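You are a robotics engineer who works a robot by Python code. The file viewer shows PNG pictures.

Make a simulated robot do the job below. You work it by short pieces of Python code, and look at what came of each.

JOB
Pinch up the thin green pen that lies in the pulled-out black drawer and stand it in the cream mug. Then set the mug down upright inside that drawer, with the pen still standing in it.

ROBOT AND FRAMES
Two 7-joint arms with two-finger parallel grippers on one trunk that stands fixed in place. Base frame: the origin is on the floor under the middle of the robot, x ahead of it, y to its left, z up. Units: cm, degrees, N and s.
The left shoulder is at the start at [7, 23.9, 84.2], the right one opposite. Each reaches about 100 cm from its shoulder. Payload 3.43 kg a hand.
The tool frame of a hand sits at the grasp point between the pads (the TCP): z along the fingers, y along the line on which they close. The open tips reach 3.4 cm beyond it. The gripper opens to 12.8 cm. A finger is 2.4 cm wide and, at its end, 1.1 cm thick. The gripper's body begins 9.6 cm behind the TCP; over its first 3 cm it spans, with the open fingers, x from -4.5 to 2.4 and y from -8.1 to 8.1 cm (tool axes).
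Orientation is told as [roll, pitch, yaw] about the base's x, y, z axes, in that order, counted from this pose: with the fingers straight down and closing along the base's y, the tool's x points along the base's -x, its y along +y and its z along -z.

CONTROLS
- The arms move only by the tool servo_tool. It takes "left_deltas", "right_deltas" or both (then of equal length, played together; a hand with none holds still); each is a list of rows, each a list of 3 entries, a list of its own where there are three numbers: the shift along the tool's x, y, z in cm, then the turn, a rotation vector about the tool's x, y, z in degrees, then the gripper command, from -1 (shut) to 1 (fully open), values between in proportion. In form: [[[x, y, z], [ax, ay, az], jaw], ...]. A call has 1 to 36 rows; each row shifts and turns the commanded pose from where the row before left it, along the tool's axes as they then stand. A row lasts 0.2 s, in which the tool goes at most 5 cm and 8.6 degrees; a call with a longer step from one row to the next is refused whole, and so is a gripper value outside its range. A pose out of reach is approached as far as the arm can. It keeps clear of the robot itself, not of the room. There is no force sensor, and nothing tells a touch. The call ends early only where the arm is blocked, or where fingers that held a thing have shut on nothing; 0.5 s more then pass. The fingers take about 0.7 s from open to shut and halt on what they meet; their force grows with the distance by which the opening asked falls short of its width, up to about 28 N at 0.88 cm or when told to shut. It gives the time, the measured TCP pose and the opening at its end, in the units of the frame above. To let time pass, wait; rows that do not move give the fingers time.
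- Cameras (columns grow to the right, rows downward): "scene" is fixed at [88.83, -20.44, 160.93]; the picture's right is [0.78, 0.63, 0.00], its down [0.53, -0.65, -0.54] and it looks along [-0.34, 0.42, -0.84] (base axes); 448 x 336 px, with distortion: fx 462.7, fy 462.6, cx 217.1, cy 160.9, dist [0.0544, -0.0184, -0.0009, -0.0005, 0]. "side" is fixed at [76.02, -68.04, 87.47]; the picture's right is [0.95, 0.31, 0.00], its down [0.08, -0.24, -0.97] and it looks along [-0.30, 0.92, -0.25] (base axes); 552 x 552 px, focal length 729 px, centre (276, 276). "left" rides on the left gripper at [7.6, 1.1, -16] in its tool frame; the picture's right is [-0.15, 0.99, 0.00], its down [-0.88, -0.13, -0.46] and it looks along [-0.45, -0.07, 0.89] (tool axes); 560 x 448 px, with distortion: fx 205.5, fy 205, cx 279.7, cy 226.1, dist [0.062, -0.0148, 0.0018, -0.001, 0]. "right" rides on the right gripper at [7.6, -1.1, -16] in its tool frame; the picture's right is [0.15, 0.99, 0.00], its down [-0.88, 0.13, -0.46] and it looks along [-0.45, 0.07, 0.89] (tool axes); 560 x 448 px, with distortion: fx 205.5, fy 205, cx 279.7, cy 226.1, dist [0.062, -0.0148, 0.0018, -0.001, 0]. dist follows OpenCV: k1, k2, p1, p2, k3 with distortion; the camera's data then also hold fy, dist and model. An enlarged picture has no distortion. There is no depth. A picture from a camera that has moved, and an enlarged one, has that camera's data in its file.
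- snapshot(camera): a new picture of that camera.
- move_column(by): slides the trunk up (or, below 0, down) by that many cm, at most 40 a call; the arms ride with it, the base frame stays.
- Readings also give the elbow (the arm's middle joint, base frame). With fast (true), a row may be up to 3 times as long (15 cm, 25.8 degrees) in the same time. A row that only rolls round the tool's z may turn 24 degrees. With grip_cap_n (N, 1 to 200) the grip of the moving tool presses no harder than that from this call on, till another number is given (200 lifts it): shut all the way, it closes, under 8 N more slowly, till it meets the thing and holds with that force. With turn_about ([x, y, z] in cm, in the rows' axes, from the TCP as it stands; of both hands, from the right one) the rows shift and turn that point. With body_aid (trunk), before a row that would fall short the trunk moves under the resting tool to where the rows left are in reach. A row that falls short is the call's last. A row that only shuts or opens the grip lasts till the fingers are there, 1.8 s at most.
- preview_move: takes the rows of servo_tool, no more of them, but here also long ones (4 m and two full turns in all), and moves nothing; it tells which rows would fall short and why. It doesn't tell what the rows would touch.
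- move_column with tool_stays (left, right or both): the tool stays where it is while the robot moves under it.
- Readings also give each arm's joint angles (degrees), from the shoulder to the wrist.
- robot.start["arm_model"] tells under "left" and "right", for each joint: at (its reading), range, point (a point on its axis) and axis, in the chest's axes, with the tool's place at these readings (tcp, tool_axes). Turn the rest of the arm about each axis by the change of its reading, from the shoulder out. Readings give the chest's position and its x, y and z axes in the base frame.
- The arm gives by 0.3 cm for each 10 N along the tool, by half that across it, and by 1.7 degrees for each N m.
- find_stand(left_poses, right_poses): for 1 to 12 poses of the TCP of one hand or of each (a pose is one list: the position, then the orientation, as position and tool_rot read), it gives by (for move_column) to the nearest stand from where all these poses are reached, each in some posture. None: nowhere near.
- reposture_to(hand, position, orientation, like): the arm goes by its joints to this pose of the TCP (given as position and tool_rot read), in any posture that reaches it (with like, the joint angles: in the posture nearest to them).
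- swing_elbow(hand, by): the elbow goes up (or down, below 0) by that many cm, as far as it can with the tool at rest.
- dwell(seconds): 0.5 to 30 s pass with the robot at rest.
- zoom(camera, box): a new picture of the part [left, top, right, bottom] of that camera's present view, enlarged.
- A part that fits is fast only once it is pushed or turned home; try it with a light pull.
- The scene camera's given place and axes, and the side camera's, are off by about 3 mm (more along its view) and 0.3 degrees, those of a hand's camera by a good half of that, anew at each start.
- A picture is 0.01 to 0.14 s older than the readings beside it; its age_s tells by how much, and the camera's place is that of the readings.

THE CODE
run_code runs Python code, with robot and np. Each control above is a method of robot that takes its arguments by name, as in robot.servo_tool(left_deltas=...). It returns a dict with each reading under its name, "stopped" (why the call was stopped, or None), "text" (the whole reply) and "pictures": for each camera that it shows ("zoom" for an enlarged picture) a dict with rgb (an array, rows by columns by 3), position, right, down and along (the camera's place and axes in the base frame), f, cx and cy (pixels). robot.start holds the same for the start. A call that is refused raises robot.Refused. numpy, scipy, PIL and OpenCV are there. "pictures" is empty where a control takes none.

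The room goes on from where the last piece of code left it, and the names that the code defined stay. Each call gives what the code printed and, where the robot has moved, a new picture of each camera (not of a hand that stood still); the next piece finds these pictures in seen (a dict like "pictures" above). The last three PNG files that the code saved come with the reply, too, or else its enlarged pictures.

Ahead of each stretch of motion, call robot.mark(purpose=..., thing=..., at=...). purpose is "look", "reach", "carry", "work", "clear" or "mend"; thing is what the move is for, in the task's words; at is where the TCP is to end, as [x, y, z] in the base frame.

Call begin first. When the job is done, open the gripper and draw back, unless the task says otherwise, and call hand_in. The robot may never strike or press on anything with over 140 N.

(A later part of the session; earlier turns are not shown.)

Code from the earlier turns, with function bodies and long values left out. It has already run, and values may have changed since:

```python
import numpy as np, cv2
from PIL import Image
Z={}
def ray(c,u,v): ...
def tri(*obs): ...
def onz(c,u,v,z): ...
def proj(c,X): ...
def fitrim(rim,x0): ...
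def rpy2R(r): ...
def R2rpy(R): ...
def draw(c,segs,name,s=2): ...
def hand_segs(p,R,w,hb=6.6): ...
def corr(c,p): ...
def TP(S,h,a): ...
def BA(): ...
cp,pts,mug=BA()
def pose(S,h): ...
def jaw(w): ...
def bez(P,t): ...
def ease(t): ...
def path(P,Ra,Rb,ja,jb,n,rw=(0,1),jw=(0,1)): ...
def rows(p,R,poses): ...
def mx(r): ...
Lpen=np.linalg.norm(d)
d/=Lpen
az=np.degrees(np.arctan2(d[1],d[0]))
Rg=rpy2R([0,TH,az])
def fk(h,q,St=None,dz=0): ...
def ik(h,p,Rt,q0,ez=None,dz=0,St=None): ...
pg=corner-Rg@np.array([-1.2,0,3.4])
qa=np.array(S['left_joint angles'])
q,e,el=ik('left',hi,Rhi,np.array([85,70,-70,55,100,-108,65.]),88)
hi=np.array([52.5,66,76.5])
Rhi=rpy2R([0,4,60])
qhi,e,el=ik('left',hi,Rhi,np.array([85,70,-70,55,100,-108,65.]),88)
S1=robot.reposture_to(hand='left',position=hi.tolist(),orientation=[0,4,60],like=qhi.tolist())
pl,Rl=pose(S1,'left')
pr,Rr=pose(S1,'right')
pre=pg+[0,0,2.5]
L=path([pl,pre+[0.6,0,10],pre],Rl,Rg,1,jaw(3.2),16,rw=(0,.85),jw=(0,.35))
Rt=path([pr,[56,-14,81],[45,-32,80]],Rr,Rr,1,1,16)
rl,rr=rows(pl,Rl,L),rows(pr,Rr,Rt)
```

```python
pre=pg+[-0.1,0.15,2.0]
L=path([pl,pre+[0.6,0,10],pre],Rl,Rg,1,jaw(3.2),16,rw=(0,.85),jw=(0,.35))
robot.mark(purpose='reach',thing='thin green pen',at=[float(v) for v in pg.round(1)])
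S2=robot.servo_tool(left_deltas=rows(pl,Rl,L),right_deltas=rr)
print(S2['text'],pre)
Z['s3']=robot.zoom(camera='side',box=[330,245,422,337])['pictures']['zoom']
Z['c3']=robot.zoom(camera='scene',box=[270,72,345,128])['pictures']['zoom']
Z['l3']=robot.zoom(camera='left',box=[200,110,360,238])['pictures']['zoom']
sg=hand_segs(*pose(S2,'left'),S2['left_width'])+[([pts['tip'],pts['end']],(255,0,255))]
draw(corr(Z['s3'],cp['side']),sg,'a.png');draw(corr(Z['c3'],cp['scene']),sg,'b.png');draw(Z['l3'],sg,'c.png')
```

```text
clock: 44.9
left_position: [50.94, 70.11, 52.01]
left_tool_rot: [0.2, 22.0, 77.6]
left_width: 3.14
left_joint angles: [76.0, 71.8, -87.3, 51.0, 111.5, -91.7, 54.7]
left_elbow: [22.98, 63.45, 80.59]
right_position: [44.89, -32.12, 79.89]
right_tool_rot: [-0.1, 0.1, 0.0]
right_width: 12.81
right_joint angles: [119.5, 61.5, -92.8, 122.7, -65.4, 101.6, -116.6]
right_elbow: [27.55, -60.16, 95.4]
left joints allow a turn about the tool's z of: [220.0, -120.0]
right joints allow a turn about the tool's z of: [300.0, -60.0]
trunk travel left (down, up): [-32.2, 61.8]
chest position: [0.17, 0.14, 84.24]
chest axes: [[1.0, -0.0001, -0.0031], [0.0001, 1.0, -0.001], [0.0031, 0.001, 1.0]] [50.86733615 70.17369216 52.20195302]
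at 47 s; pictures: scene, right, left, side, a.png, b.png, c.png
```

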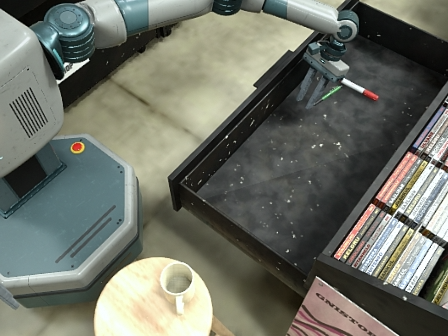

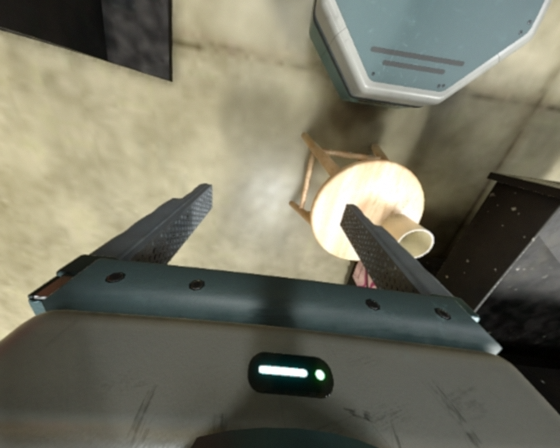

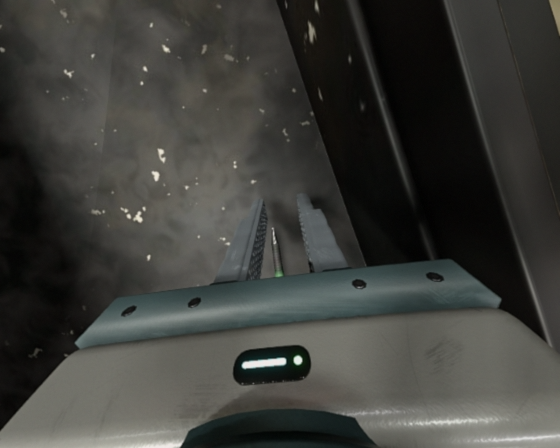

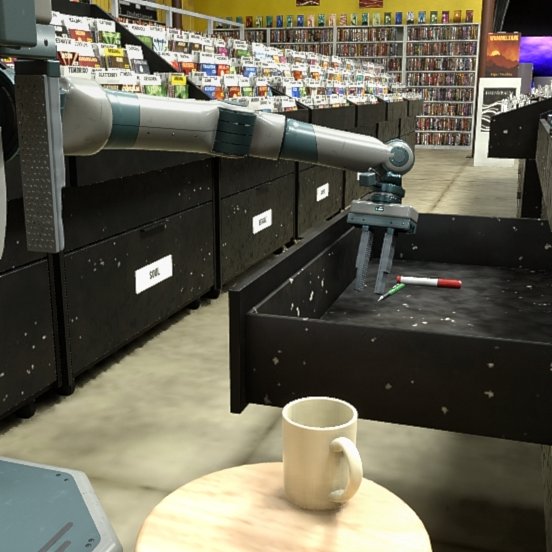

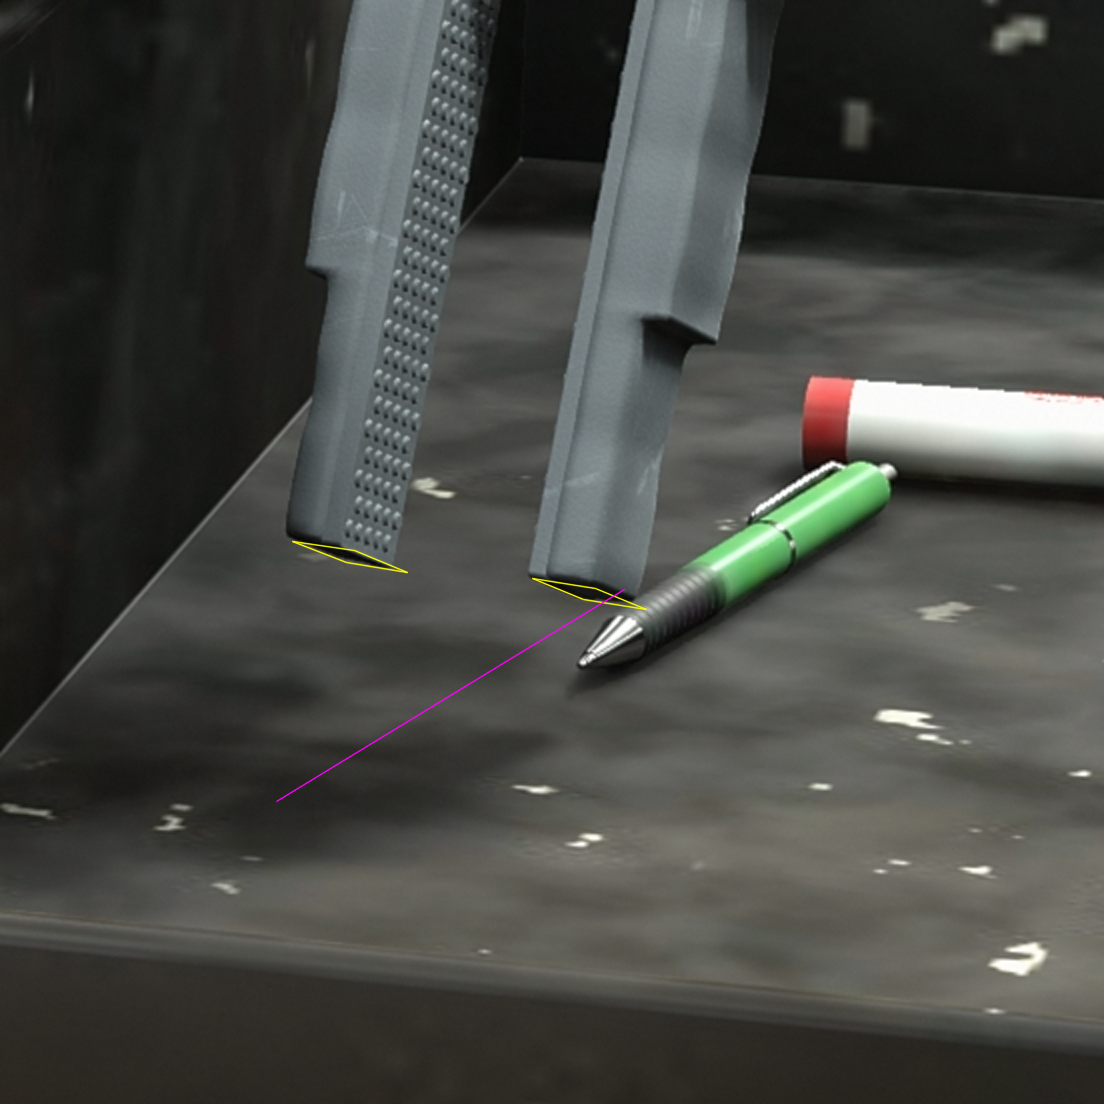

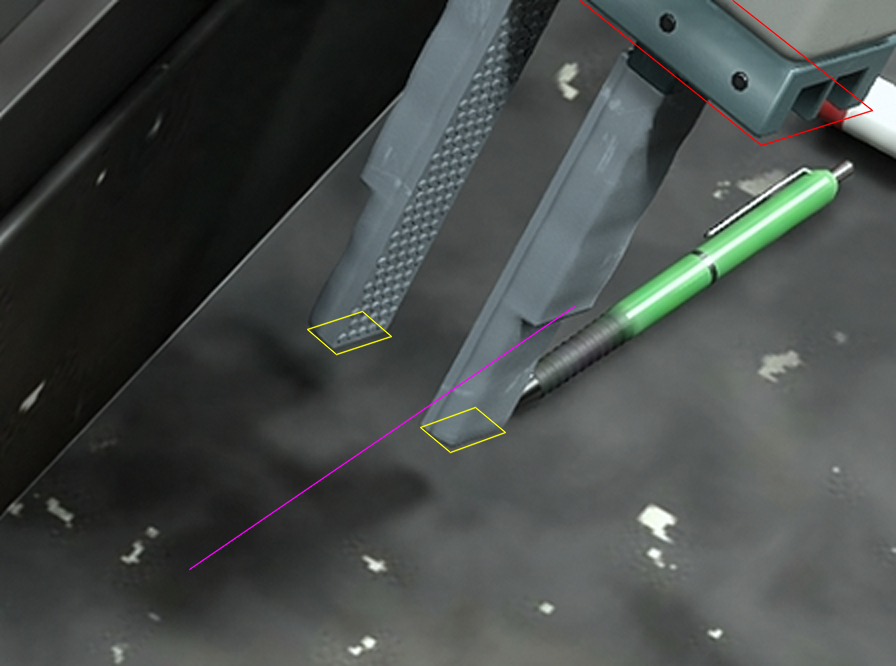

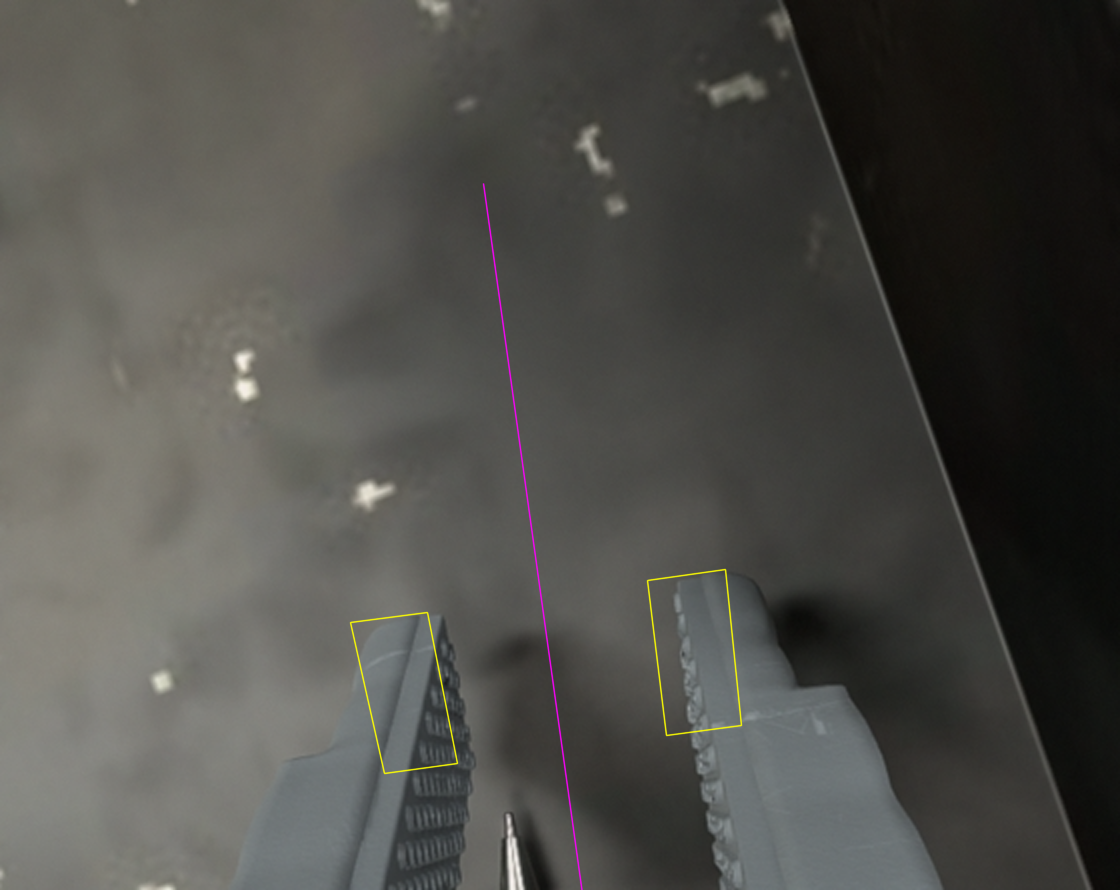

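```python
Z['s4']=robot.zoom(camera='side',box=[350,245,442,337])['pictures']['zoom']
Z['c4']=robot.zoom(camera='scene',box=[295,62,370,118])['pictures']['zoom']
Z['l4']=robot.zoom(camera='left',box=[220,185,345,285])['pictures']['zoom']
for k,n in (('s4','a'),('c4','b'),('l4','c')): draw(Z[k],[],n+'.png')
cs,cc=corr(Z['s3'],cp['side']),corr(Z['c3'],cp['scene'])
print('end',tri((cs,892/2,469/2),(cc,850/2,166/2)))
print('ring',tri((cs,774/2,544/2),(cc,704/2,267/2)))
print('tip',tri((cs,579/2,667/2),(Z['l3'],508/2,812/2)))
```

```text
end (array([55.39, 84.27, 47.15]), [0.02, 0.02])
ring (array([54.17, 78.66, 47.12]), [0.01, 0.01])
tip (array([52.17, 70.66, 46.93]), [0.05, 0.05])
at 52 s; pictures: a.png, b.png, c.png
```

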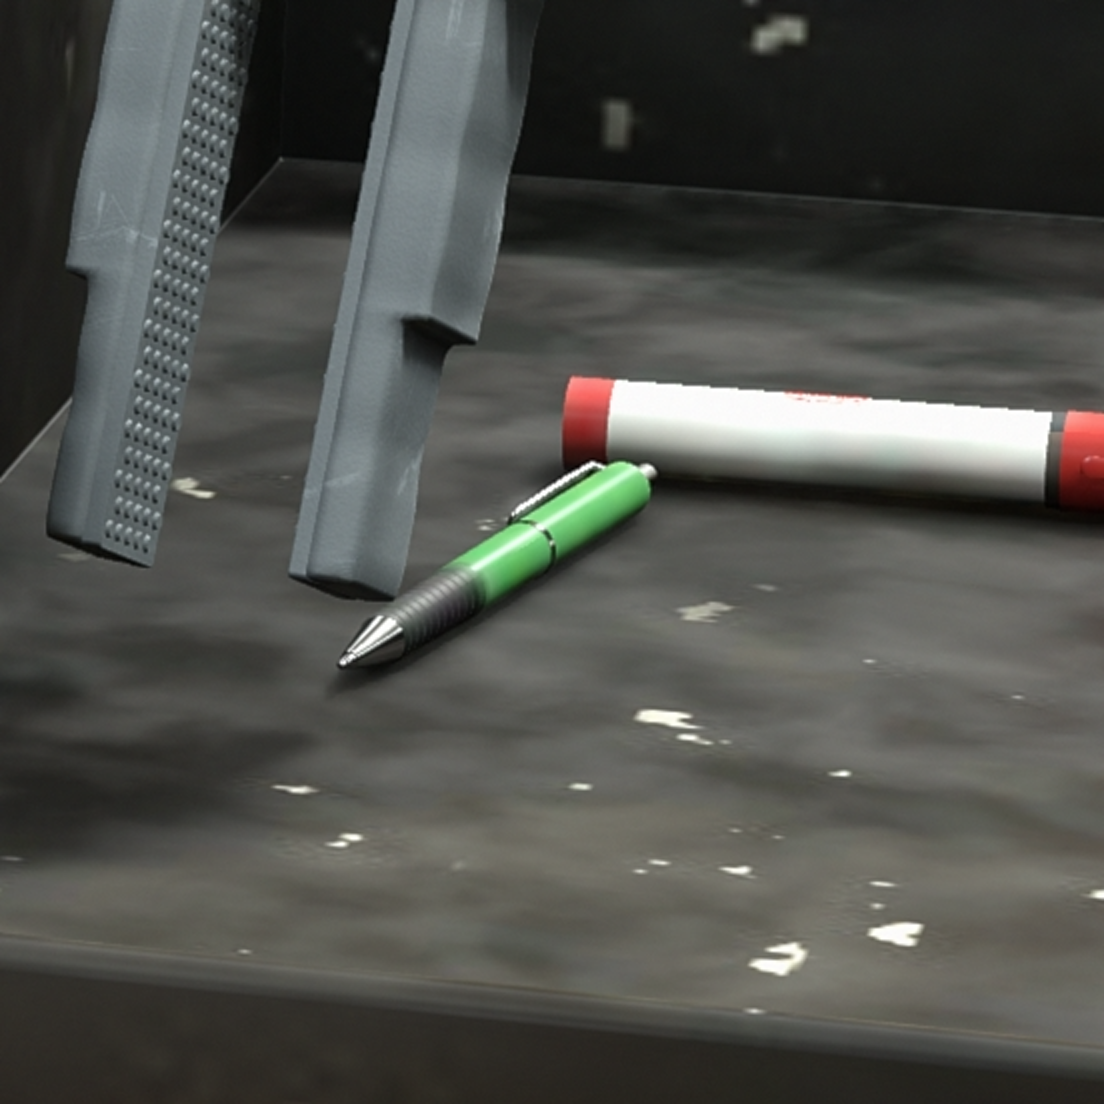

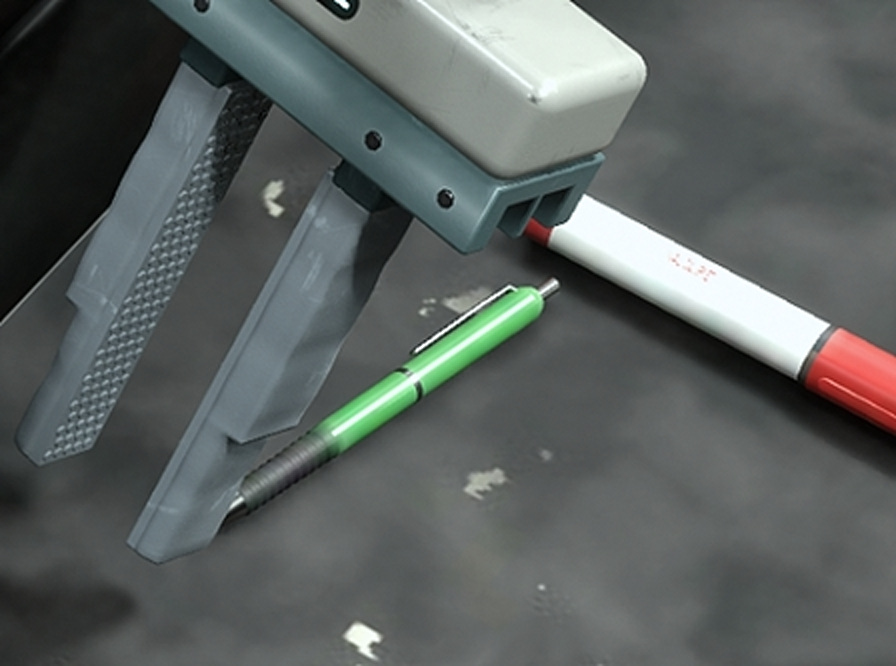

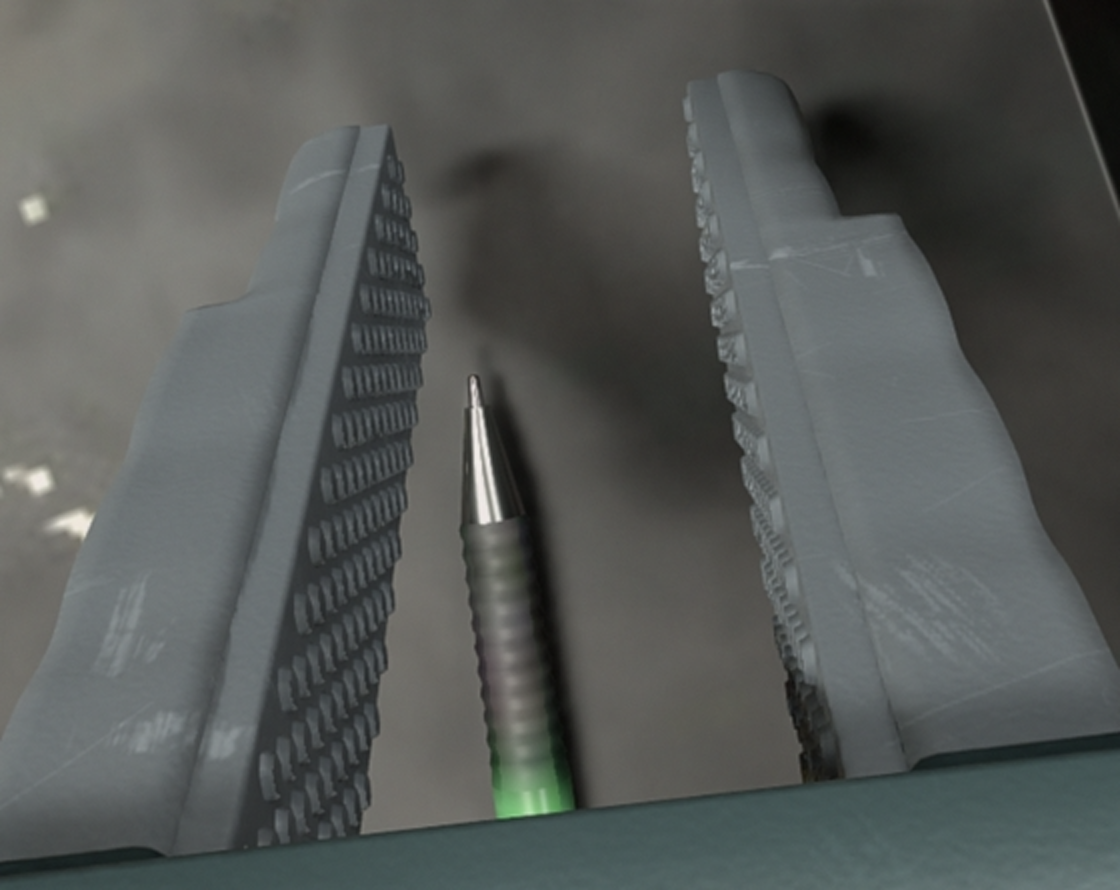

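```python
ring2=np.array([54.17,78.70,47.05]);tip2=ring2-8.4*d;end2=tip2+Lpen*d
Rg2=rpy2R([0,-18,az])
cor2=tip2+3.4*d;cor2[2]=46.6
pg2=cor2-Rg2@np.array([1.2,0,3.4]);print(tip2,pg2)
pl,Rl=pose(S2,'left')
F=np.array([0,0,3.4])
def via(poses,F): return [(p-R@F,R,j) for p,R,j in poses]
f0=pl+Rl@F;f1=pg2+Rg2@F+[0,0,.6]
L=via(path([f0,f0+[1.5,2,.1],f1+[0,0,1.6],f1],Rl,Rg2,jaw(3.2),jaw(3.2),10,rw=(0,.9)),F)
for p,R,j in L:
    B=np.array([p+R@[x,6.6,z] for x in(2.4,-2.4) for z in (-9.6,)])
    print((p+R@F).round(2),R2rpy(R).round(0),round(min((p+R@[x,0,3.4])[2] for x in(1.2,-1.2)),2),round(float(np.cross(d,p+R@F-tip2)[2]),2),B.round(1).tolist())
rl=rows(pl,Rl,L);print(mx(rl))
rest=[(pg2,Rg2,-1),(pg2+[3,-3,18],Rg2,-1),(np.array([58,30,74.]),rpy2R([0,25,70]),-1),(np.array([58.4,3,72.]),rpy2R([0,55,60]),-1),(np.array([58.4,3,58.]),rpy2R([0,52,60]),-1),(np.array([58.4,1,62.]),rpy2R([0,0,60]),-1),(np.array([58.4,1,53.]),rpy2R([0,0,60]),-1),(np.array([58.4,3,72.]),rpy2R([0,0,60]),-1),(np.array([60,40,72.]),rpy2R([0,0,60]),-1),(np.array([60,42,54.]),rpy2R([0,0,60]),-1)]
print(robot.preview_move(left_deltas=rows(pl,Rl,L+rest))['text'])
```

```text
[52.3751293  70.49399981 47.05      ] [53.12098569 73.90399346 50.20441255]
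[50.77 69.03 48.87] [ 0. 21. 78.] 48.44 1.25 [[44.9, 72.7, 61.9], [45.8, 77.1, 60.2]]
[51.07 69.49 48.89] [ 0. 17. 78.] 48.54 1.06 [[45.0, 72.4, 62.0], [46.0, 76.8, 60.6]]
[51.47 70.19 48.91] [ 0. 12. 78.] 48.67 0.82 [[45.1, 71.9, 62.1], [46.1, 76.5, 61.2]]
[51.9  71.07 48.93] [ 0.  5. 78.] 48.81 0.58 [[45.2, 71.3, 62.1], [46.3, 76.0, 61.7]]
[52.33 72.05 48.9 ] [ 0. -1. 78.] 48.87 0.38 [[45.3, 70.8, 61.9], [46.4, 75.5, 62.0]]
[52.71 73.05 48.8 ] [ 0. -8. 78.] 48.64 0.22 [[45.4, 70.4, 61.4], [46.4, 75.1, 62.0]]
[53.03 73.95 48.59] [  0. -13.  78.] 48.32 0.1 [[45.5, 70.2, 60.7], [46.5, 74.8, 61.8]]
[53.25 74.63 48.22] [  0. -17.  78.] 47.88 0.03 [[45.5, 70.2, 60.0], [46.5, 74.6, 61.4]]
[53.34 74.91 47.77] [  0. -18.  78.] 47.4 0.0 [[45.5, 70.2, 59.4], [46.5, 74.6, 60.9]]
[53.35 74.93 47.57] [  0. -18.  78.] 47.2 -0.0 [[45.6, 70.2, 59.2], [46.5, 74.6, 60.7]]
(np.float64(0.71), np.float64(6.64))
every row is in reach
at 56 s; pictures: scene, side
```

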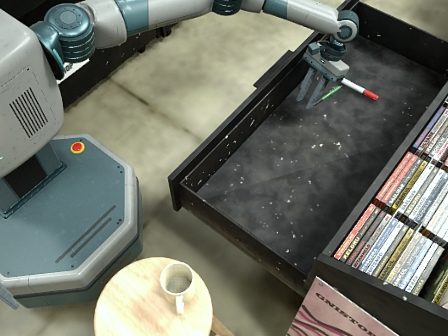

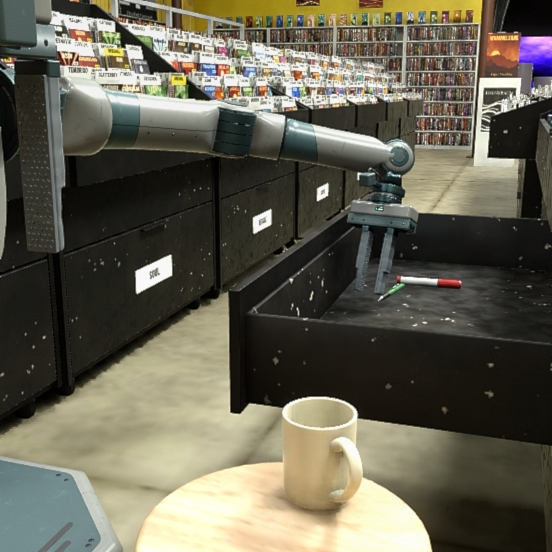

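```python
robot.mark(purpose='reach',thing='thin green pen',at=[float(v) for v in pg2.round(1)])
S3=robot.servo_tool(left_deltas=rl)
print(S3['text'],L[-1][0])
Z['s5']=robot.zoom(camera='side',box=[340,245,432,337])['pictures']['zoom']
Z['c5']=robot.zoom(camera='scene',box=[285,68,360,124])['pictures']['zoom']
Z['l5']=robot.zoom(camera='left',box=[220,170,345,270])['pictures']['zoom']
sg=hand_segs(*pose(S3,'left'),S3['left_width'])+[([tip2,end2],(255,0,255))]
draw(corr(Z['s5'],cp['side']),sg,'a.png');draw(corr(Z['c5'],cp['scene']),sg,'b.png');draw(Z['l5'],sg,'c.png')
```

```text
clock: 59.0
left_position: [53.01, 73.96, 50.71]
left_tool_rot: [0.0, -17.8, 77.7]
left_width: 3.14
left_joint angles: [77.1, 78.6, -90.8, 81.5, 71.1, -73.8, 85.3]
left_elbow: [18.14, 65.43, 81.62]
right_position: [44.89, -32.2, 79.86]
right_tool_rot: [-0.1, 0.1, 0.0]
right_width: 12.81
right_joint angles: [119.6, 61.6, -92.8, 122.8, -65.4, 101.7, -116.6]
right_elbow: [27.27, -60.17, 95.54]
left joints allow a turn about the tool's z of: [260.0, -80.0]
trunk travel left (down, up): [-32.2, 61.8]
chest position: [0.16, 0.13, 84.24]
chest axes: [[1.0, 0.0, -0.003], [0.0, 1.0, -0.0009], [0.003, 0.0009, 1.0]] [53.12098569 73.90399346 50.80441255]
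at 61 s; pictures: scene, left, side, a.png, b.png, c.png
```

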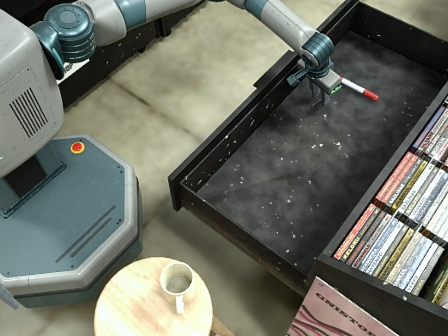

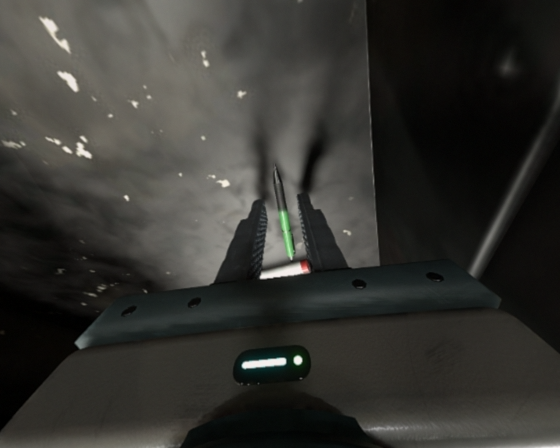

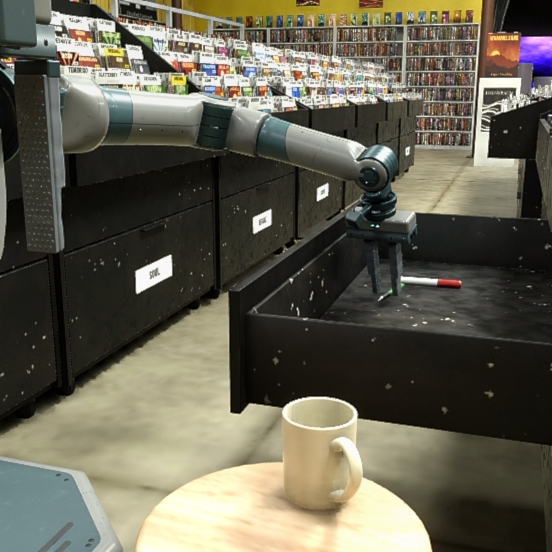

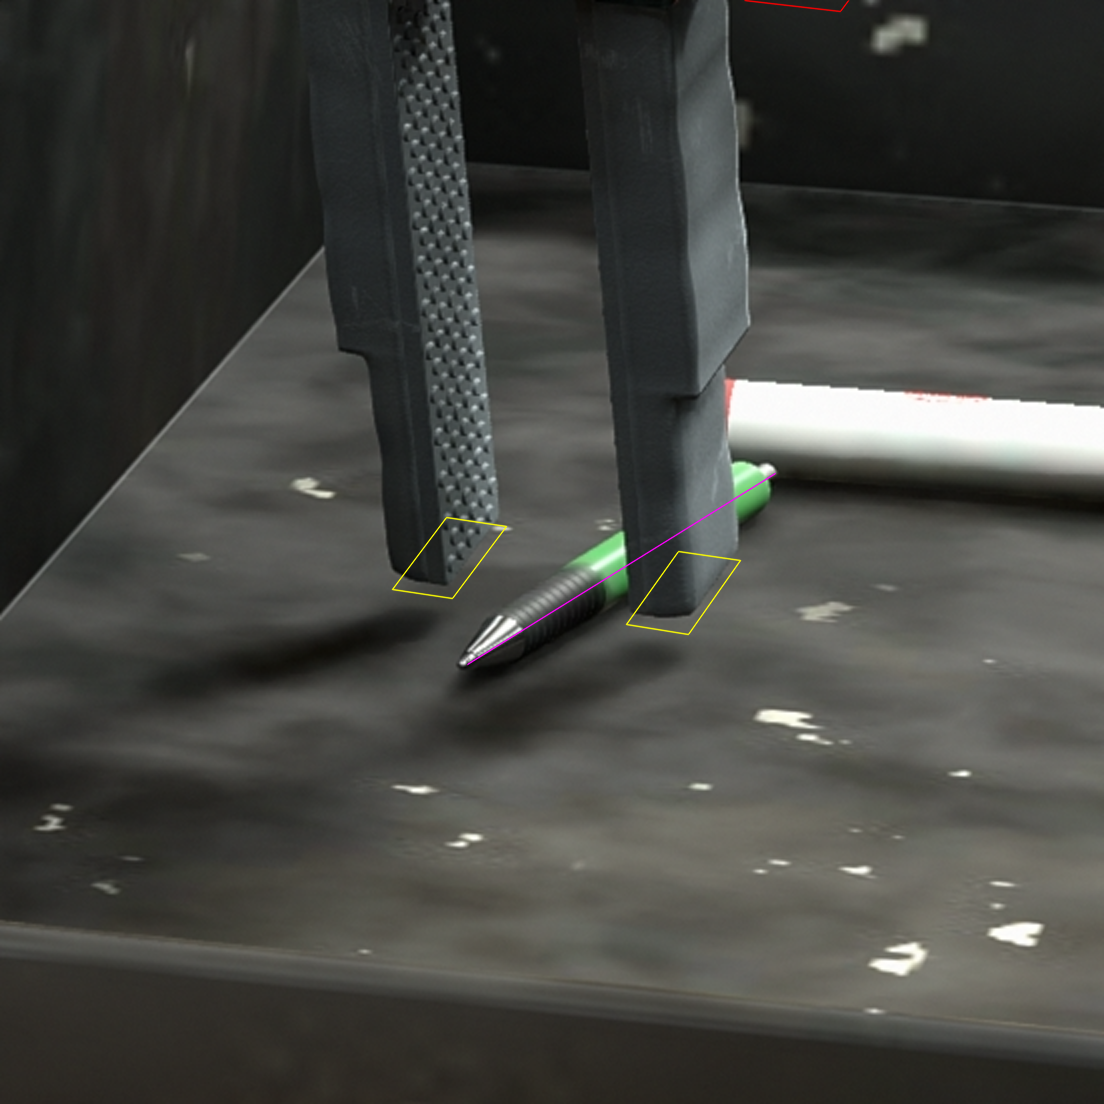

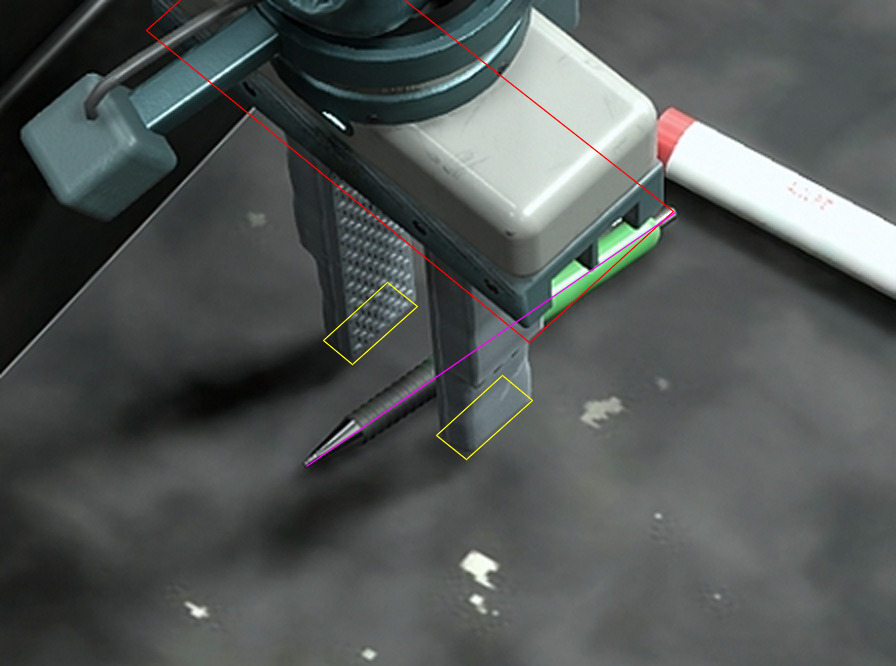

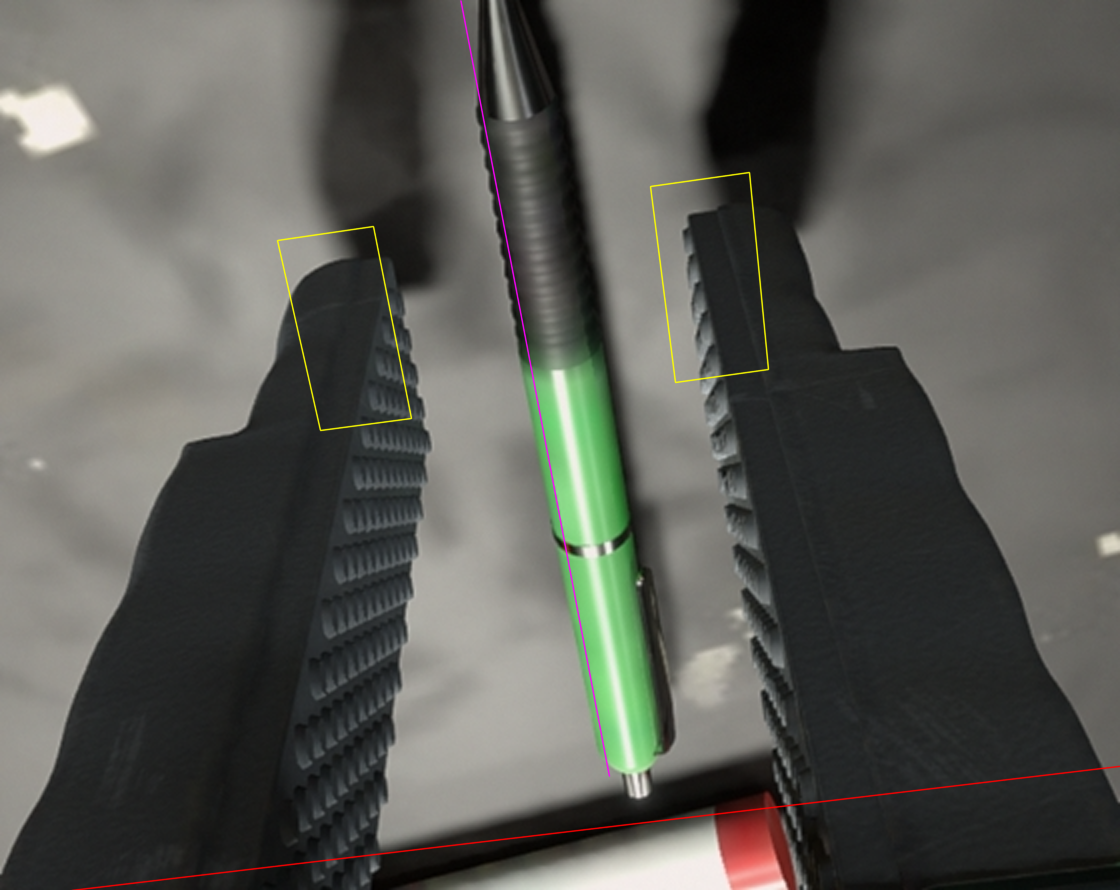

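```python
pl,Rl=pose(S3,'left')
t=pl+[0,0,-.68]
robot.mark(purpose='reach',thing='thin green pen',at=[float(v) for v in t.round(1)])
S4=robot.servo_tool(left_deltas=rows(pl,Rl,[(pl+[0,0,-.4],Rl,jaw(2.6)),(t,Rl,jaw(2.0)),(t,Rl,-1)]),grip_cap_n=20)
print(S4['text'])
Z['s6']=robot.zoom(camera='side',box=[340,245,432,337])['pictures']['zoom']
Z['l6']=robot.zoom(camera='left',box=[205,150,355,270])['pictures']['zoom']
```

```text
clock: 63.1
left_position: [53.04, 74.02, 50.25]
left_tool_rot: [-0.3, -18.0, 77.6]
left_width: 0.87
left_joint angles: [76.3, 78.5, -90.9, 81.5, 70.8, -72.8, 85.7]
left_elbow: [18.47, 65.52, 81.5]
right_position: [44.88, -32.2, 79.86]
right_tool_rot: [-0.1, 0.1, 0.0]
right_width: 12.81
right_joint angles: [119.6, 61.6, -92.8, 122.8, -65.4, 101.7, -116.6]
right_elbow: [27.27, -60.17, 95.54]
left joints allow a turn about the tool's z of: [260.0, -80.0]
trunk travel left (down, up): [-32.2, 61.8]
chest position: [0.16, 0.13, 84.24]
chest axes: [[1.0, 0.0, -0.0029], [0.0, 1.0, -0.0008], [0.0029, 0.0008, 1.0]]
at 64 s; pictures: scene, left, side, 040_zoom.png, 041_zoom.png
```

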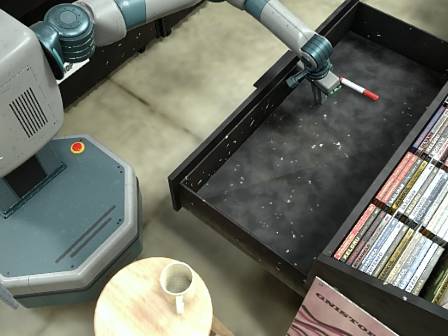

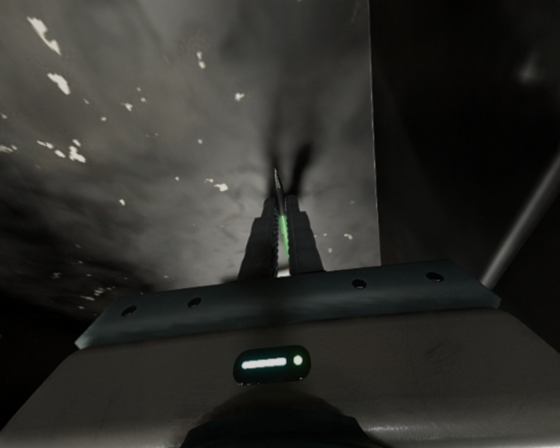

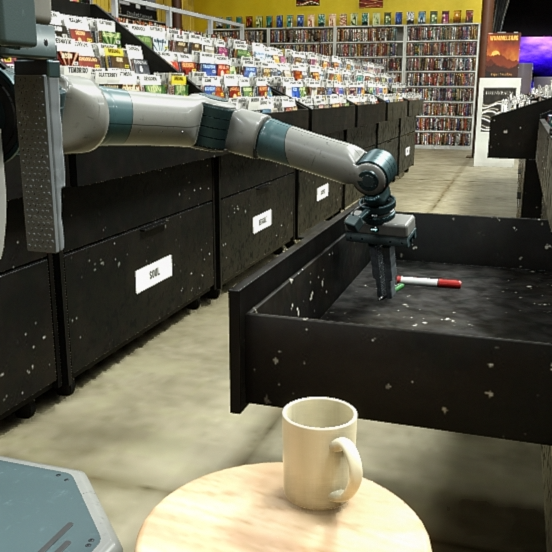

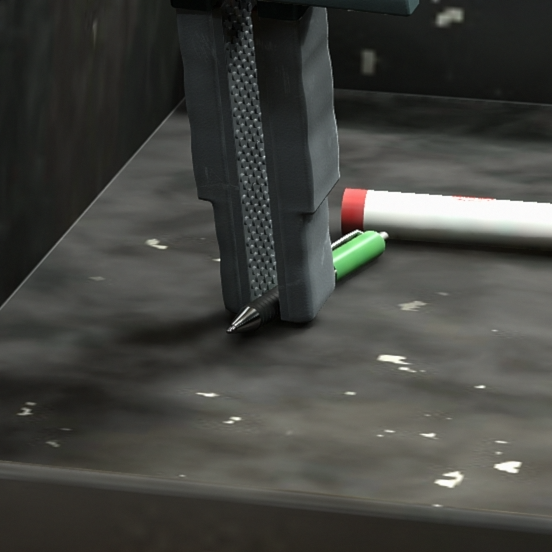

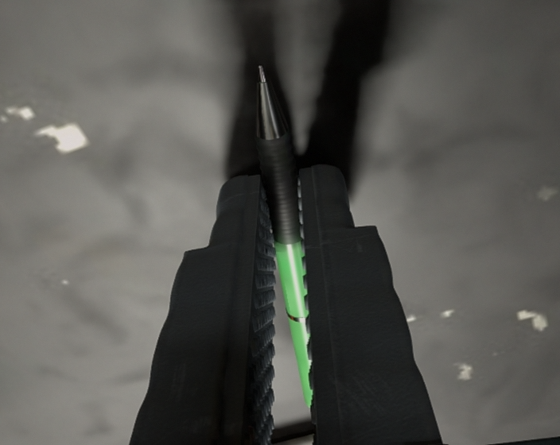

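```python
pl,Rl=pose(S4,'left')
tip_t,end_t=Rl.T@(tip2-pl),Rl.T@(end2-pl);print(tip_t,end_t)
Z['scene_mugc']=corr(Z['scene_mug'],cp['scene']);Z['right_mugc']=corr(Z['right_mug'],cp['right']);Z['side_mugc']=corr(Z['side_mug'],cp['side'])
inner={'right_mugc':[(249,155),(256,122),(283,96),(265,205),(300,230),(335,236)],'scene_mugc':[(162,177),(175,149),(215,126),(250,132),(273,151)]}
print(fitrim(inner,[58,1,46,3.5]))
print([onz(Z['side_mugc'],268,510,z) for z in (44.5,45,45.5)])
print('handle',onz(Z['scene_mugc'],226,298,49.5),onz(Z['right_mugc'],175,281,50.5))
robot.mark(purpose='carry',thing='thin green pen',at=[58.2,2,58])
L=path([pl,pl+[0,0,2],pl+[.5,-.5,5]],Rl,Rl,-1,-1,5)
S5=robot.servo_tool(left_deltas=rows(pl,Rl,L))
print(S5['text'])
Z['s7']=robot.zoom(camera='side',box=[340,225,432,317])['pictures']['zoom']
Z['l7']=robot.zoom(camera='left',box=[205,150,355,270])['pictures']['zoom']
```

```text
[ 4.39983557 -0.09766251  1.93562377] [-9.13988246 -0.05917518  6.33480363]
(array([58.35,  1.15, 45.95,  3.39]), array([-0.03,  0.  , -0.04,  0.03, -0.05,  0.06,  0.04,  0.03,  0.01,
       -0.05,  0.  ]))
[array([59.27, -1.28, 44.5 ]), array([59.46, -2.05, 45.  ]), array([59.66, -2.82, 45.5 ])]
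handle [63.49 -3.96 49.5 ] [63.9  -4.44 50.5 ]
clock: 66.6
left_position: [53.44, 73.51, 55.16]
left_tool_rot: [-0.2, -17.9, 77.6]
left_width: 0.87
left_joint angles: [82.9, 79.2, -91.2, 83.1, 71.6, -79.0, 84.5]
left_elbow: [17.86, 65.24, 82.68]
right_position: [44.89, -32.2, 79.85]
right_tool_rot: [-0.1, 0.1, 0.0]
right_width: 12.81
right_joint angles: [119.5, 61.6, -92.8, 122.8, -65.4, 101.7, -116.6]
right_elbow: [27.27, -60.17, 95.54]
left joints allow a turn about the tool's z of: [250.0, -80.0]
trunk travel left (down, up): [-32.2, 61.8]
chest position: [0.16, 0.13, 84.24]
chest axes: [[1.0, 0.0, -0.003], [0.0, 1.0, -0.0008], [0.003, 0.0008, 1.0]]
at 68 s; pictures: scene, left, side, 044_zoom.png, 045_zoom.png
```

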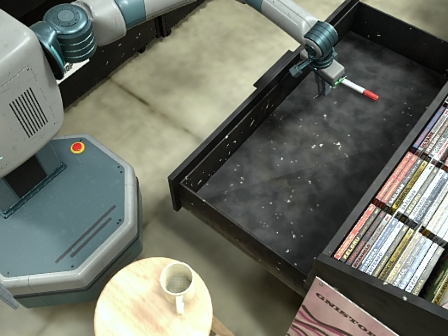

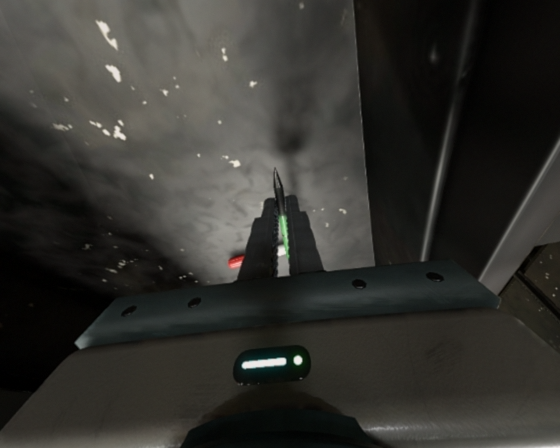

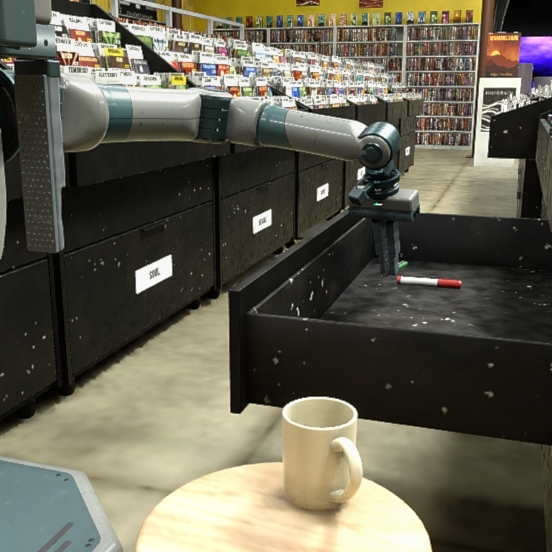

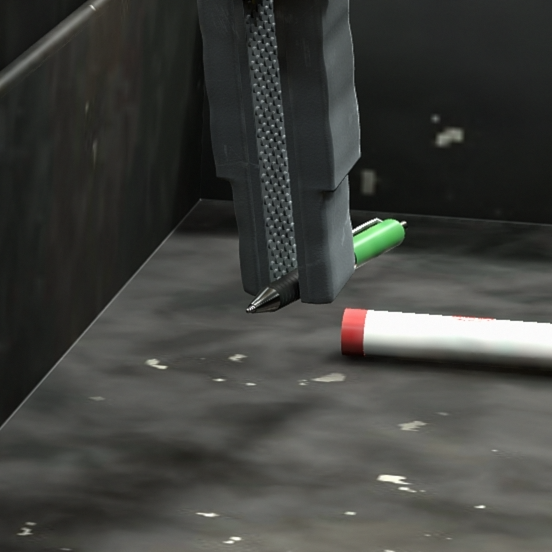

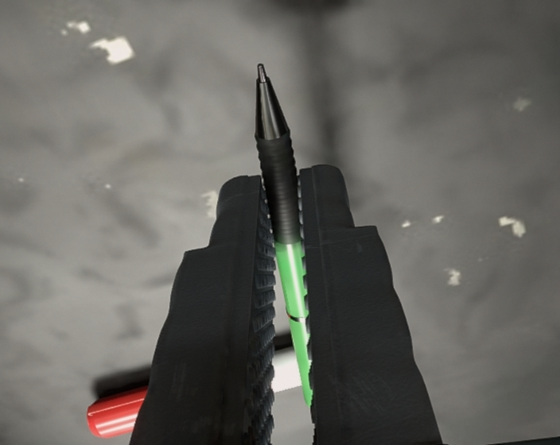

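```python
pl,Rl=pose(S5,'left')
PSI=102
hdir=np.array([np.cos(np.radians(PSI)),np.sin(np.radians(PSI)),0])
mc=np.array([58.38,1.14,0])
Rrel=rpy2R([0,52,PSI])
above=mc+[0,0,56.5]+1.0*hdir-Rrel@end_t
rel=mc+[0,0,46.35]+2.2*hdir-Rrel@end_t
print(above,rel,rel+Rrel@tip_t,rel+Rrel@[-1.2,0,3.4])
L=path([pl,pl+[4,-4,16],[58,30,78],above+[0,2,9],above],Rl,Rrel,-1,-1,30,rw=(0.15,.9))
for p,R,j in L[::2]: print(p.round(1),R2rpy(R).round(0),(p+R@end_t).round(1),(p+R@[2.4,6.6,-9.6]).round(1))
rl=rows(pl,Rl,L);print(mx(rl))
Rm=rpy2R([0,0,PSI])
rest=[(rel,Rrel,-1),(mc+[0,0,62],Rm,-1),(mc+[0,0,52.5],Rm,-1),(mc+[0,0,70],Rm,-1),(np.array([60,40,70.]),Rm,-1),(np.array([60,40,53.]),Rm,-1)]
print(robot.preview_move(left_deltas=rows(pl,Rl,L+rest))['text'])
print(ik('left',rel,Rrel,np.array([90,30,-90,70,90,-80,0.]),86),ik('left',mc+[0,0,52.5],Rm,np.array([90,30,-90,70,90,-80,0.]),86))
```

```text
[58.24626763  1.48454446 67.60242021] [57.9967736   2.65832158 57.45242021] [58.97262117 -1.46294957 59.72784897] [58.40021434  0.76028212 54.41355829]
[53.5 73.4 55.4] [ -0. -18.  78.] [55.9 83.8 52.2] [45.9 69.8 63.8]
[53.9 72.7 57.2] [ -0. -18.  78.] [56.3 83.1 54. ] [46.3 69.1 65.6]
[54.7 70.7 60.2] [ -0. -18.  78.] [57.  81.1 57. ] [47.1 67.  68.6]
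[55.4 66.9 63.6] [ -1. -16.  78.] [57.7 77.1 59.9] [47.9 63.4 72.1]
[56.1 61.4 66.7] [ -2. -11.  80.] [58.1 71.4 62.2] [48.6 58.6 75.5]
[56.7 54.8 69.4] [-3. -4. 82.] [58.3 64.2 63.7] [49.3 52.7 78.5]
[57.1 47.4 71.5] [-3.  4. 85.] [58.3 55.9 64.5] [49.8 46.3 80.9]
[57.5 39.5 73.1] [-4. 14. 88.] [58.3 46.9 64.9] [50.2 39.6 82.5]
[57.7 31.5 74.1] [-4. 23. 90.] [58.2 37.5 64.8] [50.4 32.8 83.4]
[57.9 23.8 74.5] [-4. 32. 93.] [58.2 28.2 64.4] [50.6 26.2 83.6]
[58.1 16.6 74.3] [-3. 40. 96.] [58.1 19.6 63.6] [50.6 19.9 83. ]
[58.2 10.4 73.4] [-2. 46. 99.] [58.1 12.1 62.4] [50.6 14.4 81.7]
[58.2  5.5 71.8] [ -1.  50. 101.] [58.1  6.4 60.7] [50.5  9.9 79.7]
[58.2  2.5 69.6] [ -0.  52. 102.] [58.2  3.1 58.5] [50.5  7.1 77.4]
[58.2  1.5 67.9] [ -0.  52. 102.] [58.2  2.2 56.8] [50.5  6.1 75.7]
(np.float64(4.04), np.float64(4.89))
every row is in reach
(array([  95.4,   39.7, -117.8,  112.1,  101.7,  -14.7,  160. ]), np.float64(0.01), array([41.9, 49.1, 86. ])) (array([ 112.2,    3.2, -137.1,   94.6,  117.4,  -46.3,  172. ]), np.float64(0.28), array([47.7, 24.1, 98.3]))
at 72 s; pictures: scene, side
```

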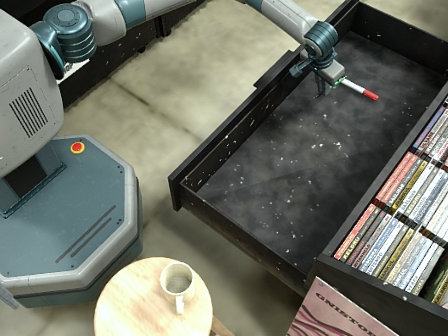

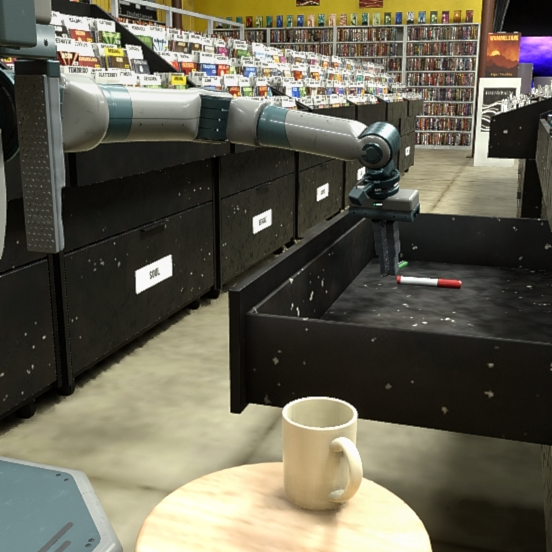

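```python
PSI=84
hdir=np.array([np.cos(np.radians(PSI)),np.sin(np.radians(PSI)),0])
Rrel=rpy2R([0,52,PSI])
above=mc+[0,0,56.5]+1.0*hdir-Rrel@end_t
rel=mc+[0,0,46.35]+2.2*hdir-Rrel@end_t
L=path([pl,pl+[4,-4,16],[58,30,78],above+[0,2,9],above],Rl,Rrel,-1,-1,28,rw=(0.15,.9))
rl=rows(pl,Rl,L);print(mx(rl))
robot.mark(purpose='carry',thing='thin green pen',at=[float(v) for v in rel.round(1)])
S6=robot.servo_tool(left_deltas=rl)
print(S6['text'],above)
Z['s8']=robot.zoom(camera='side',box=[220,250,430,460])['pictures']['zoom']
Z['c8']=robot.zoom(camera='scene',box=[120,215,250,313])['pictures']['zoom']
Z['l8']=robot.zoom(camera='left',box=[205,150,380,290])['pictures']['zoom']
p,R=pose(S6,'left');a=np.linspace(0,2*np.pi,60)
def circ(c,z,r): return np.c_[c[0]+r*np.cos(a),c[1]+r*np.sin(a),a*0+z]
sg=hand_segs(p,R,S6['left_width'])+[([p+R@tip_t,p+R@end_t],(255,0,255)),(circ(mc,54.45,3.98),(0,0,255))]
draw(corr(Z['s8'],cp['side']),sg,'a.png');draw(corr(Z['c8'],cp['scene']),sg,'b.png');draw(Z['l8'],sg,'c.png')
```

```text
(np.float64(4.32), np.float64(5.01))
clock: 79.8
left_position: [58.76, 1.5, 67.56]
left_tool_rot: [0.1, 51.9, 84.0]
left_width: 0.87
left_joint angles: [78.0, 38.3, -75.5, 102.4, 113.8, -56.3, 138.7]
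left_elbow: [41.85, 48.03, 77.54]
right_position: [44.9, -32.28, 79.94]
right_tool_rot: [0.0, 0.1, 0.0]
right_width: 12.81
right_joint angles: [119.6, 61.6, -92.7, 122.9, -65.3, 101.7, -116.5]
right_elbow: [27.27, -60.17, 95.54]
left joints allow a turn about the tool's z of: [310.0, -70.0]
trunk travel left (down, up): [-32.2, 61.8]
chest position: [0.43, -0.14, 84.18]
chest axes: [[1.0, 0.0, -0.0038], [0.0, 1.0, 0.0005], [0.0038, -0.0005, 1.0]] [58.35928305  1.50900683 67.60242021]
at 82 s; pictures: scene, left, side, a.png, b.png, c.png
```

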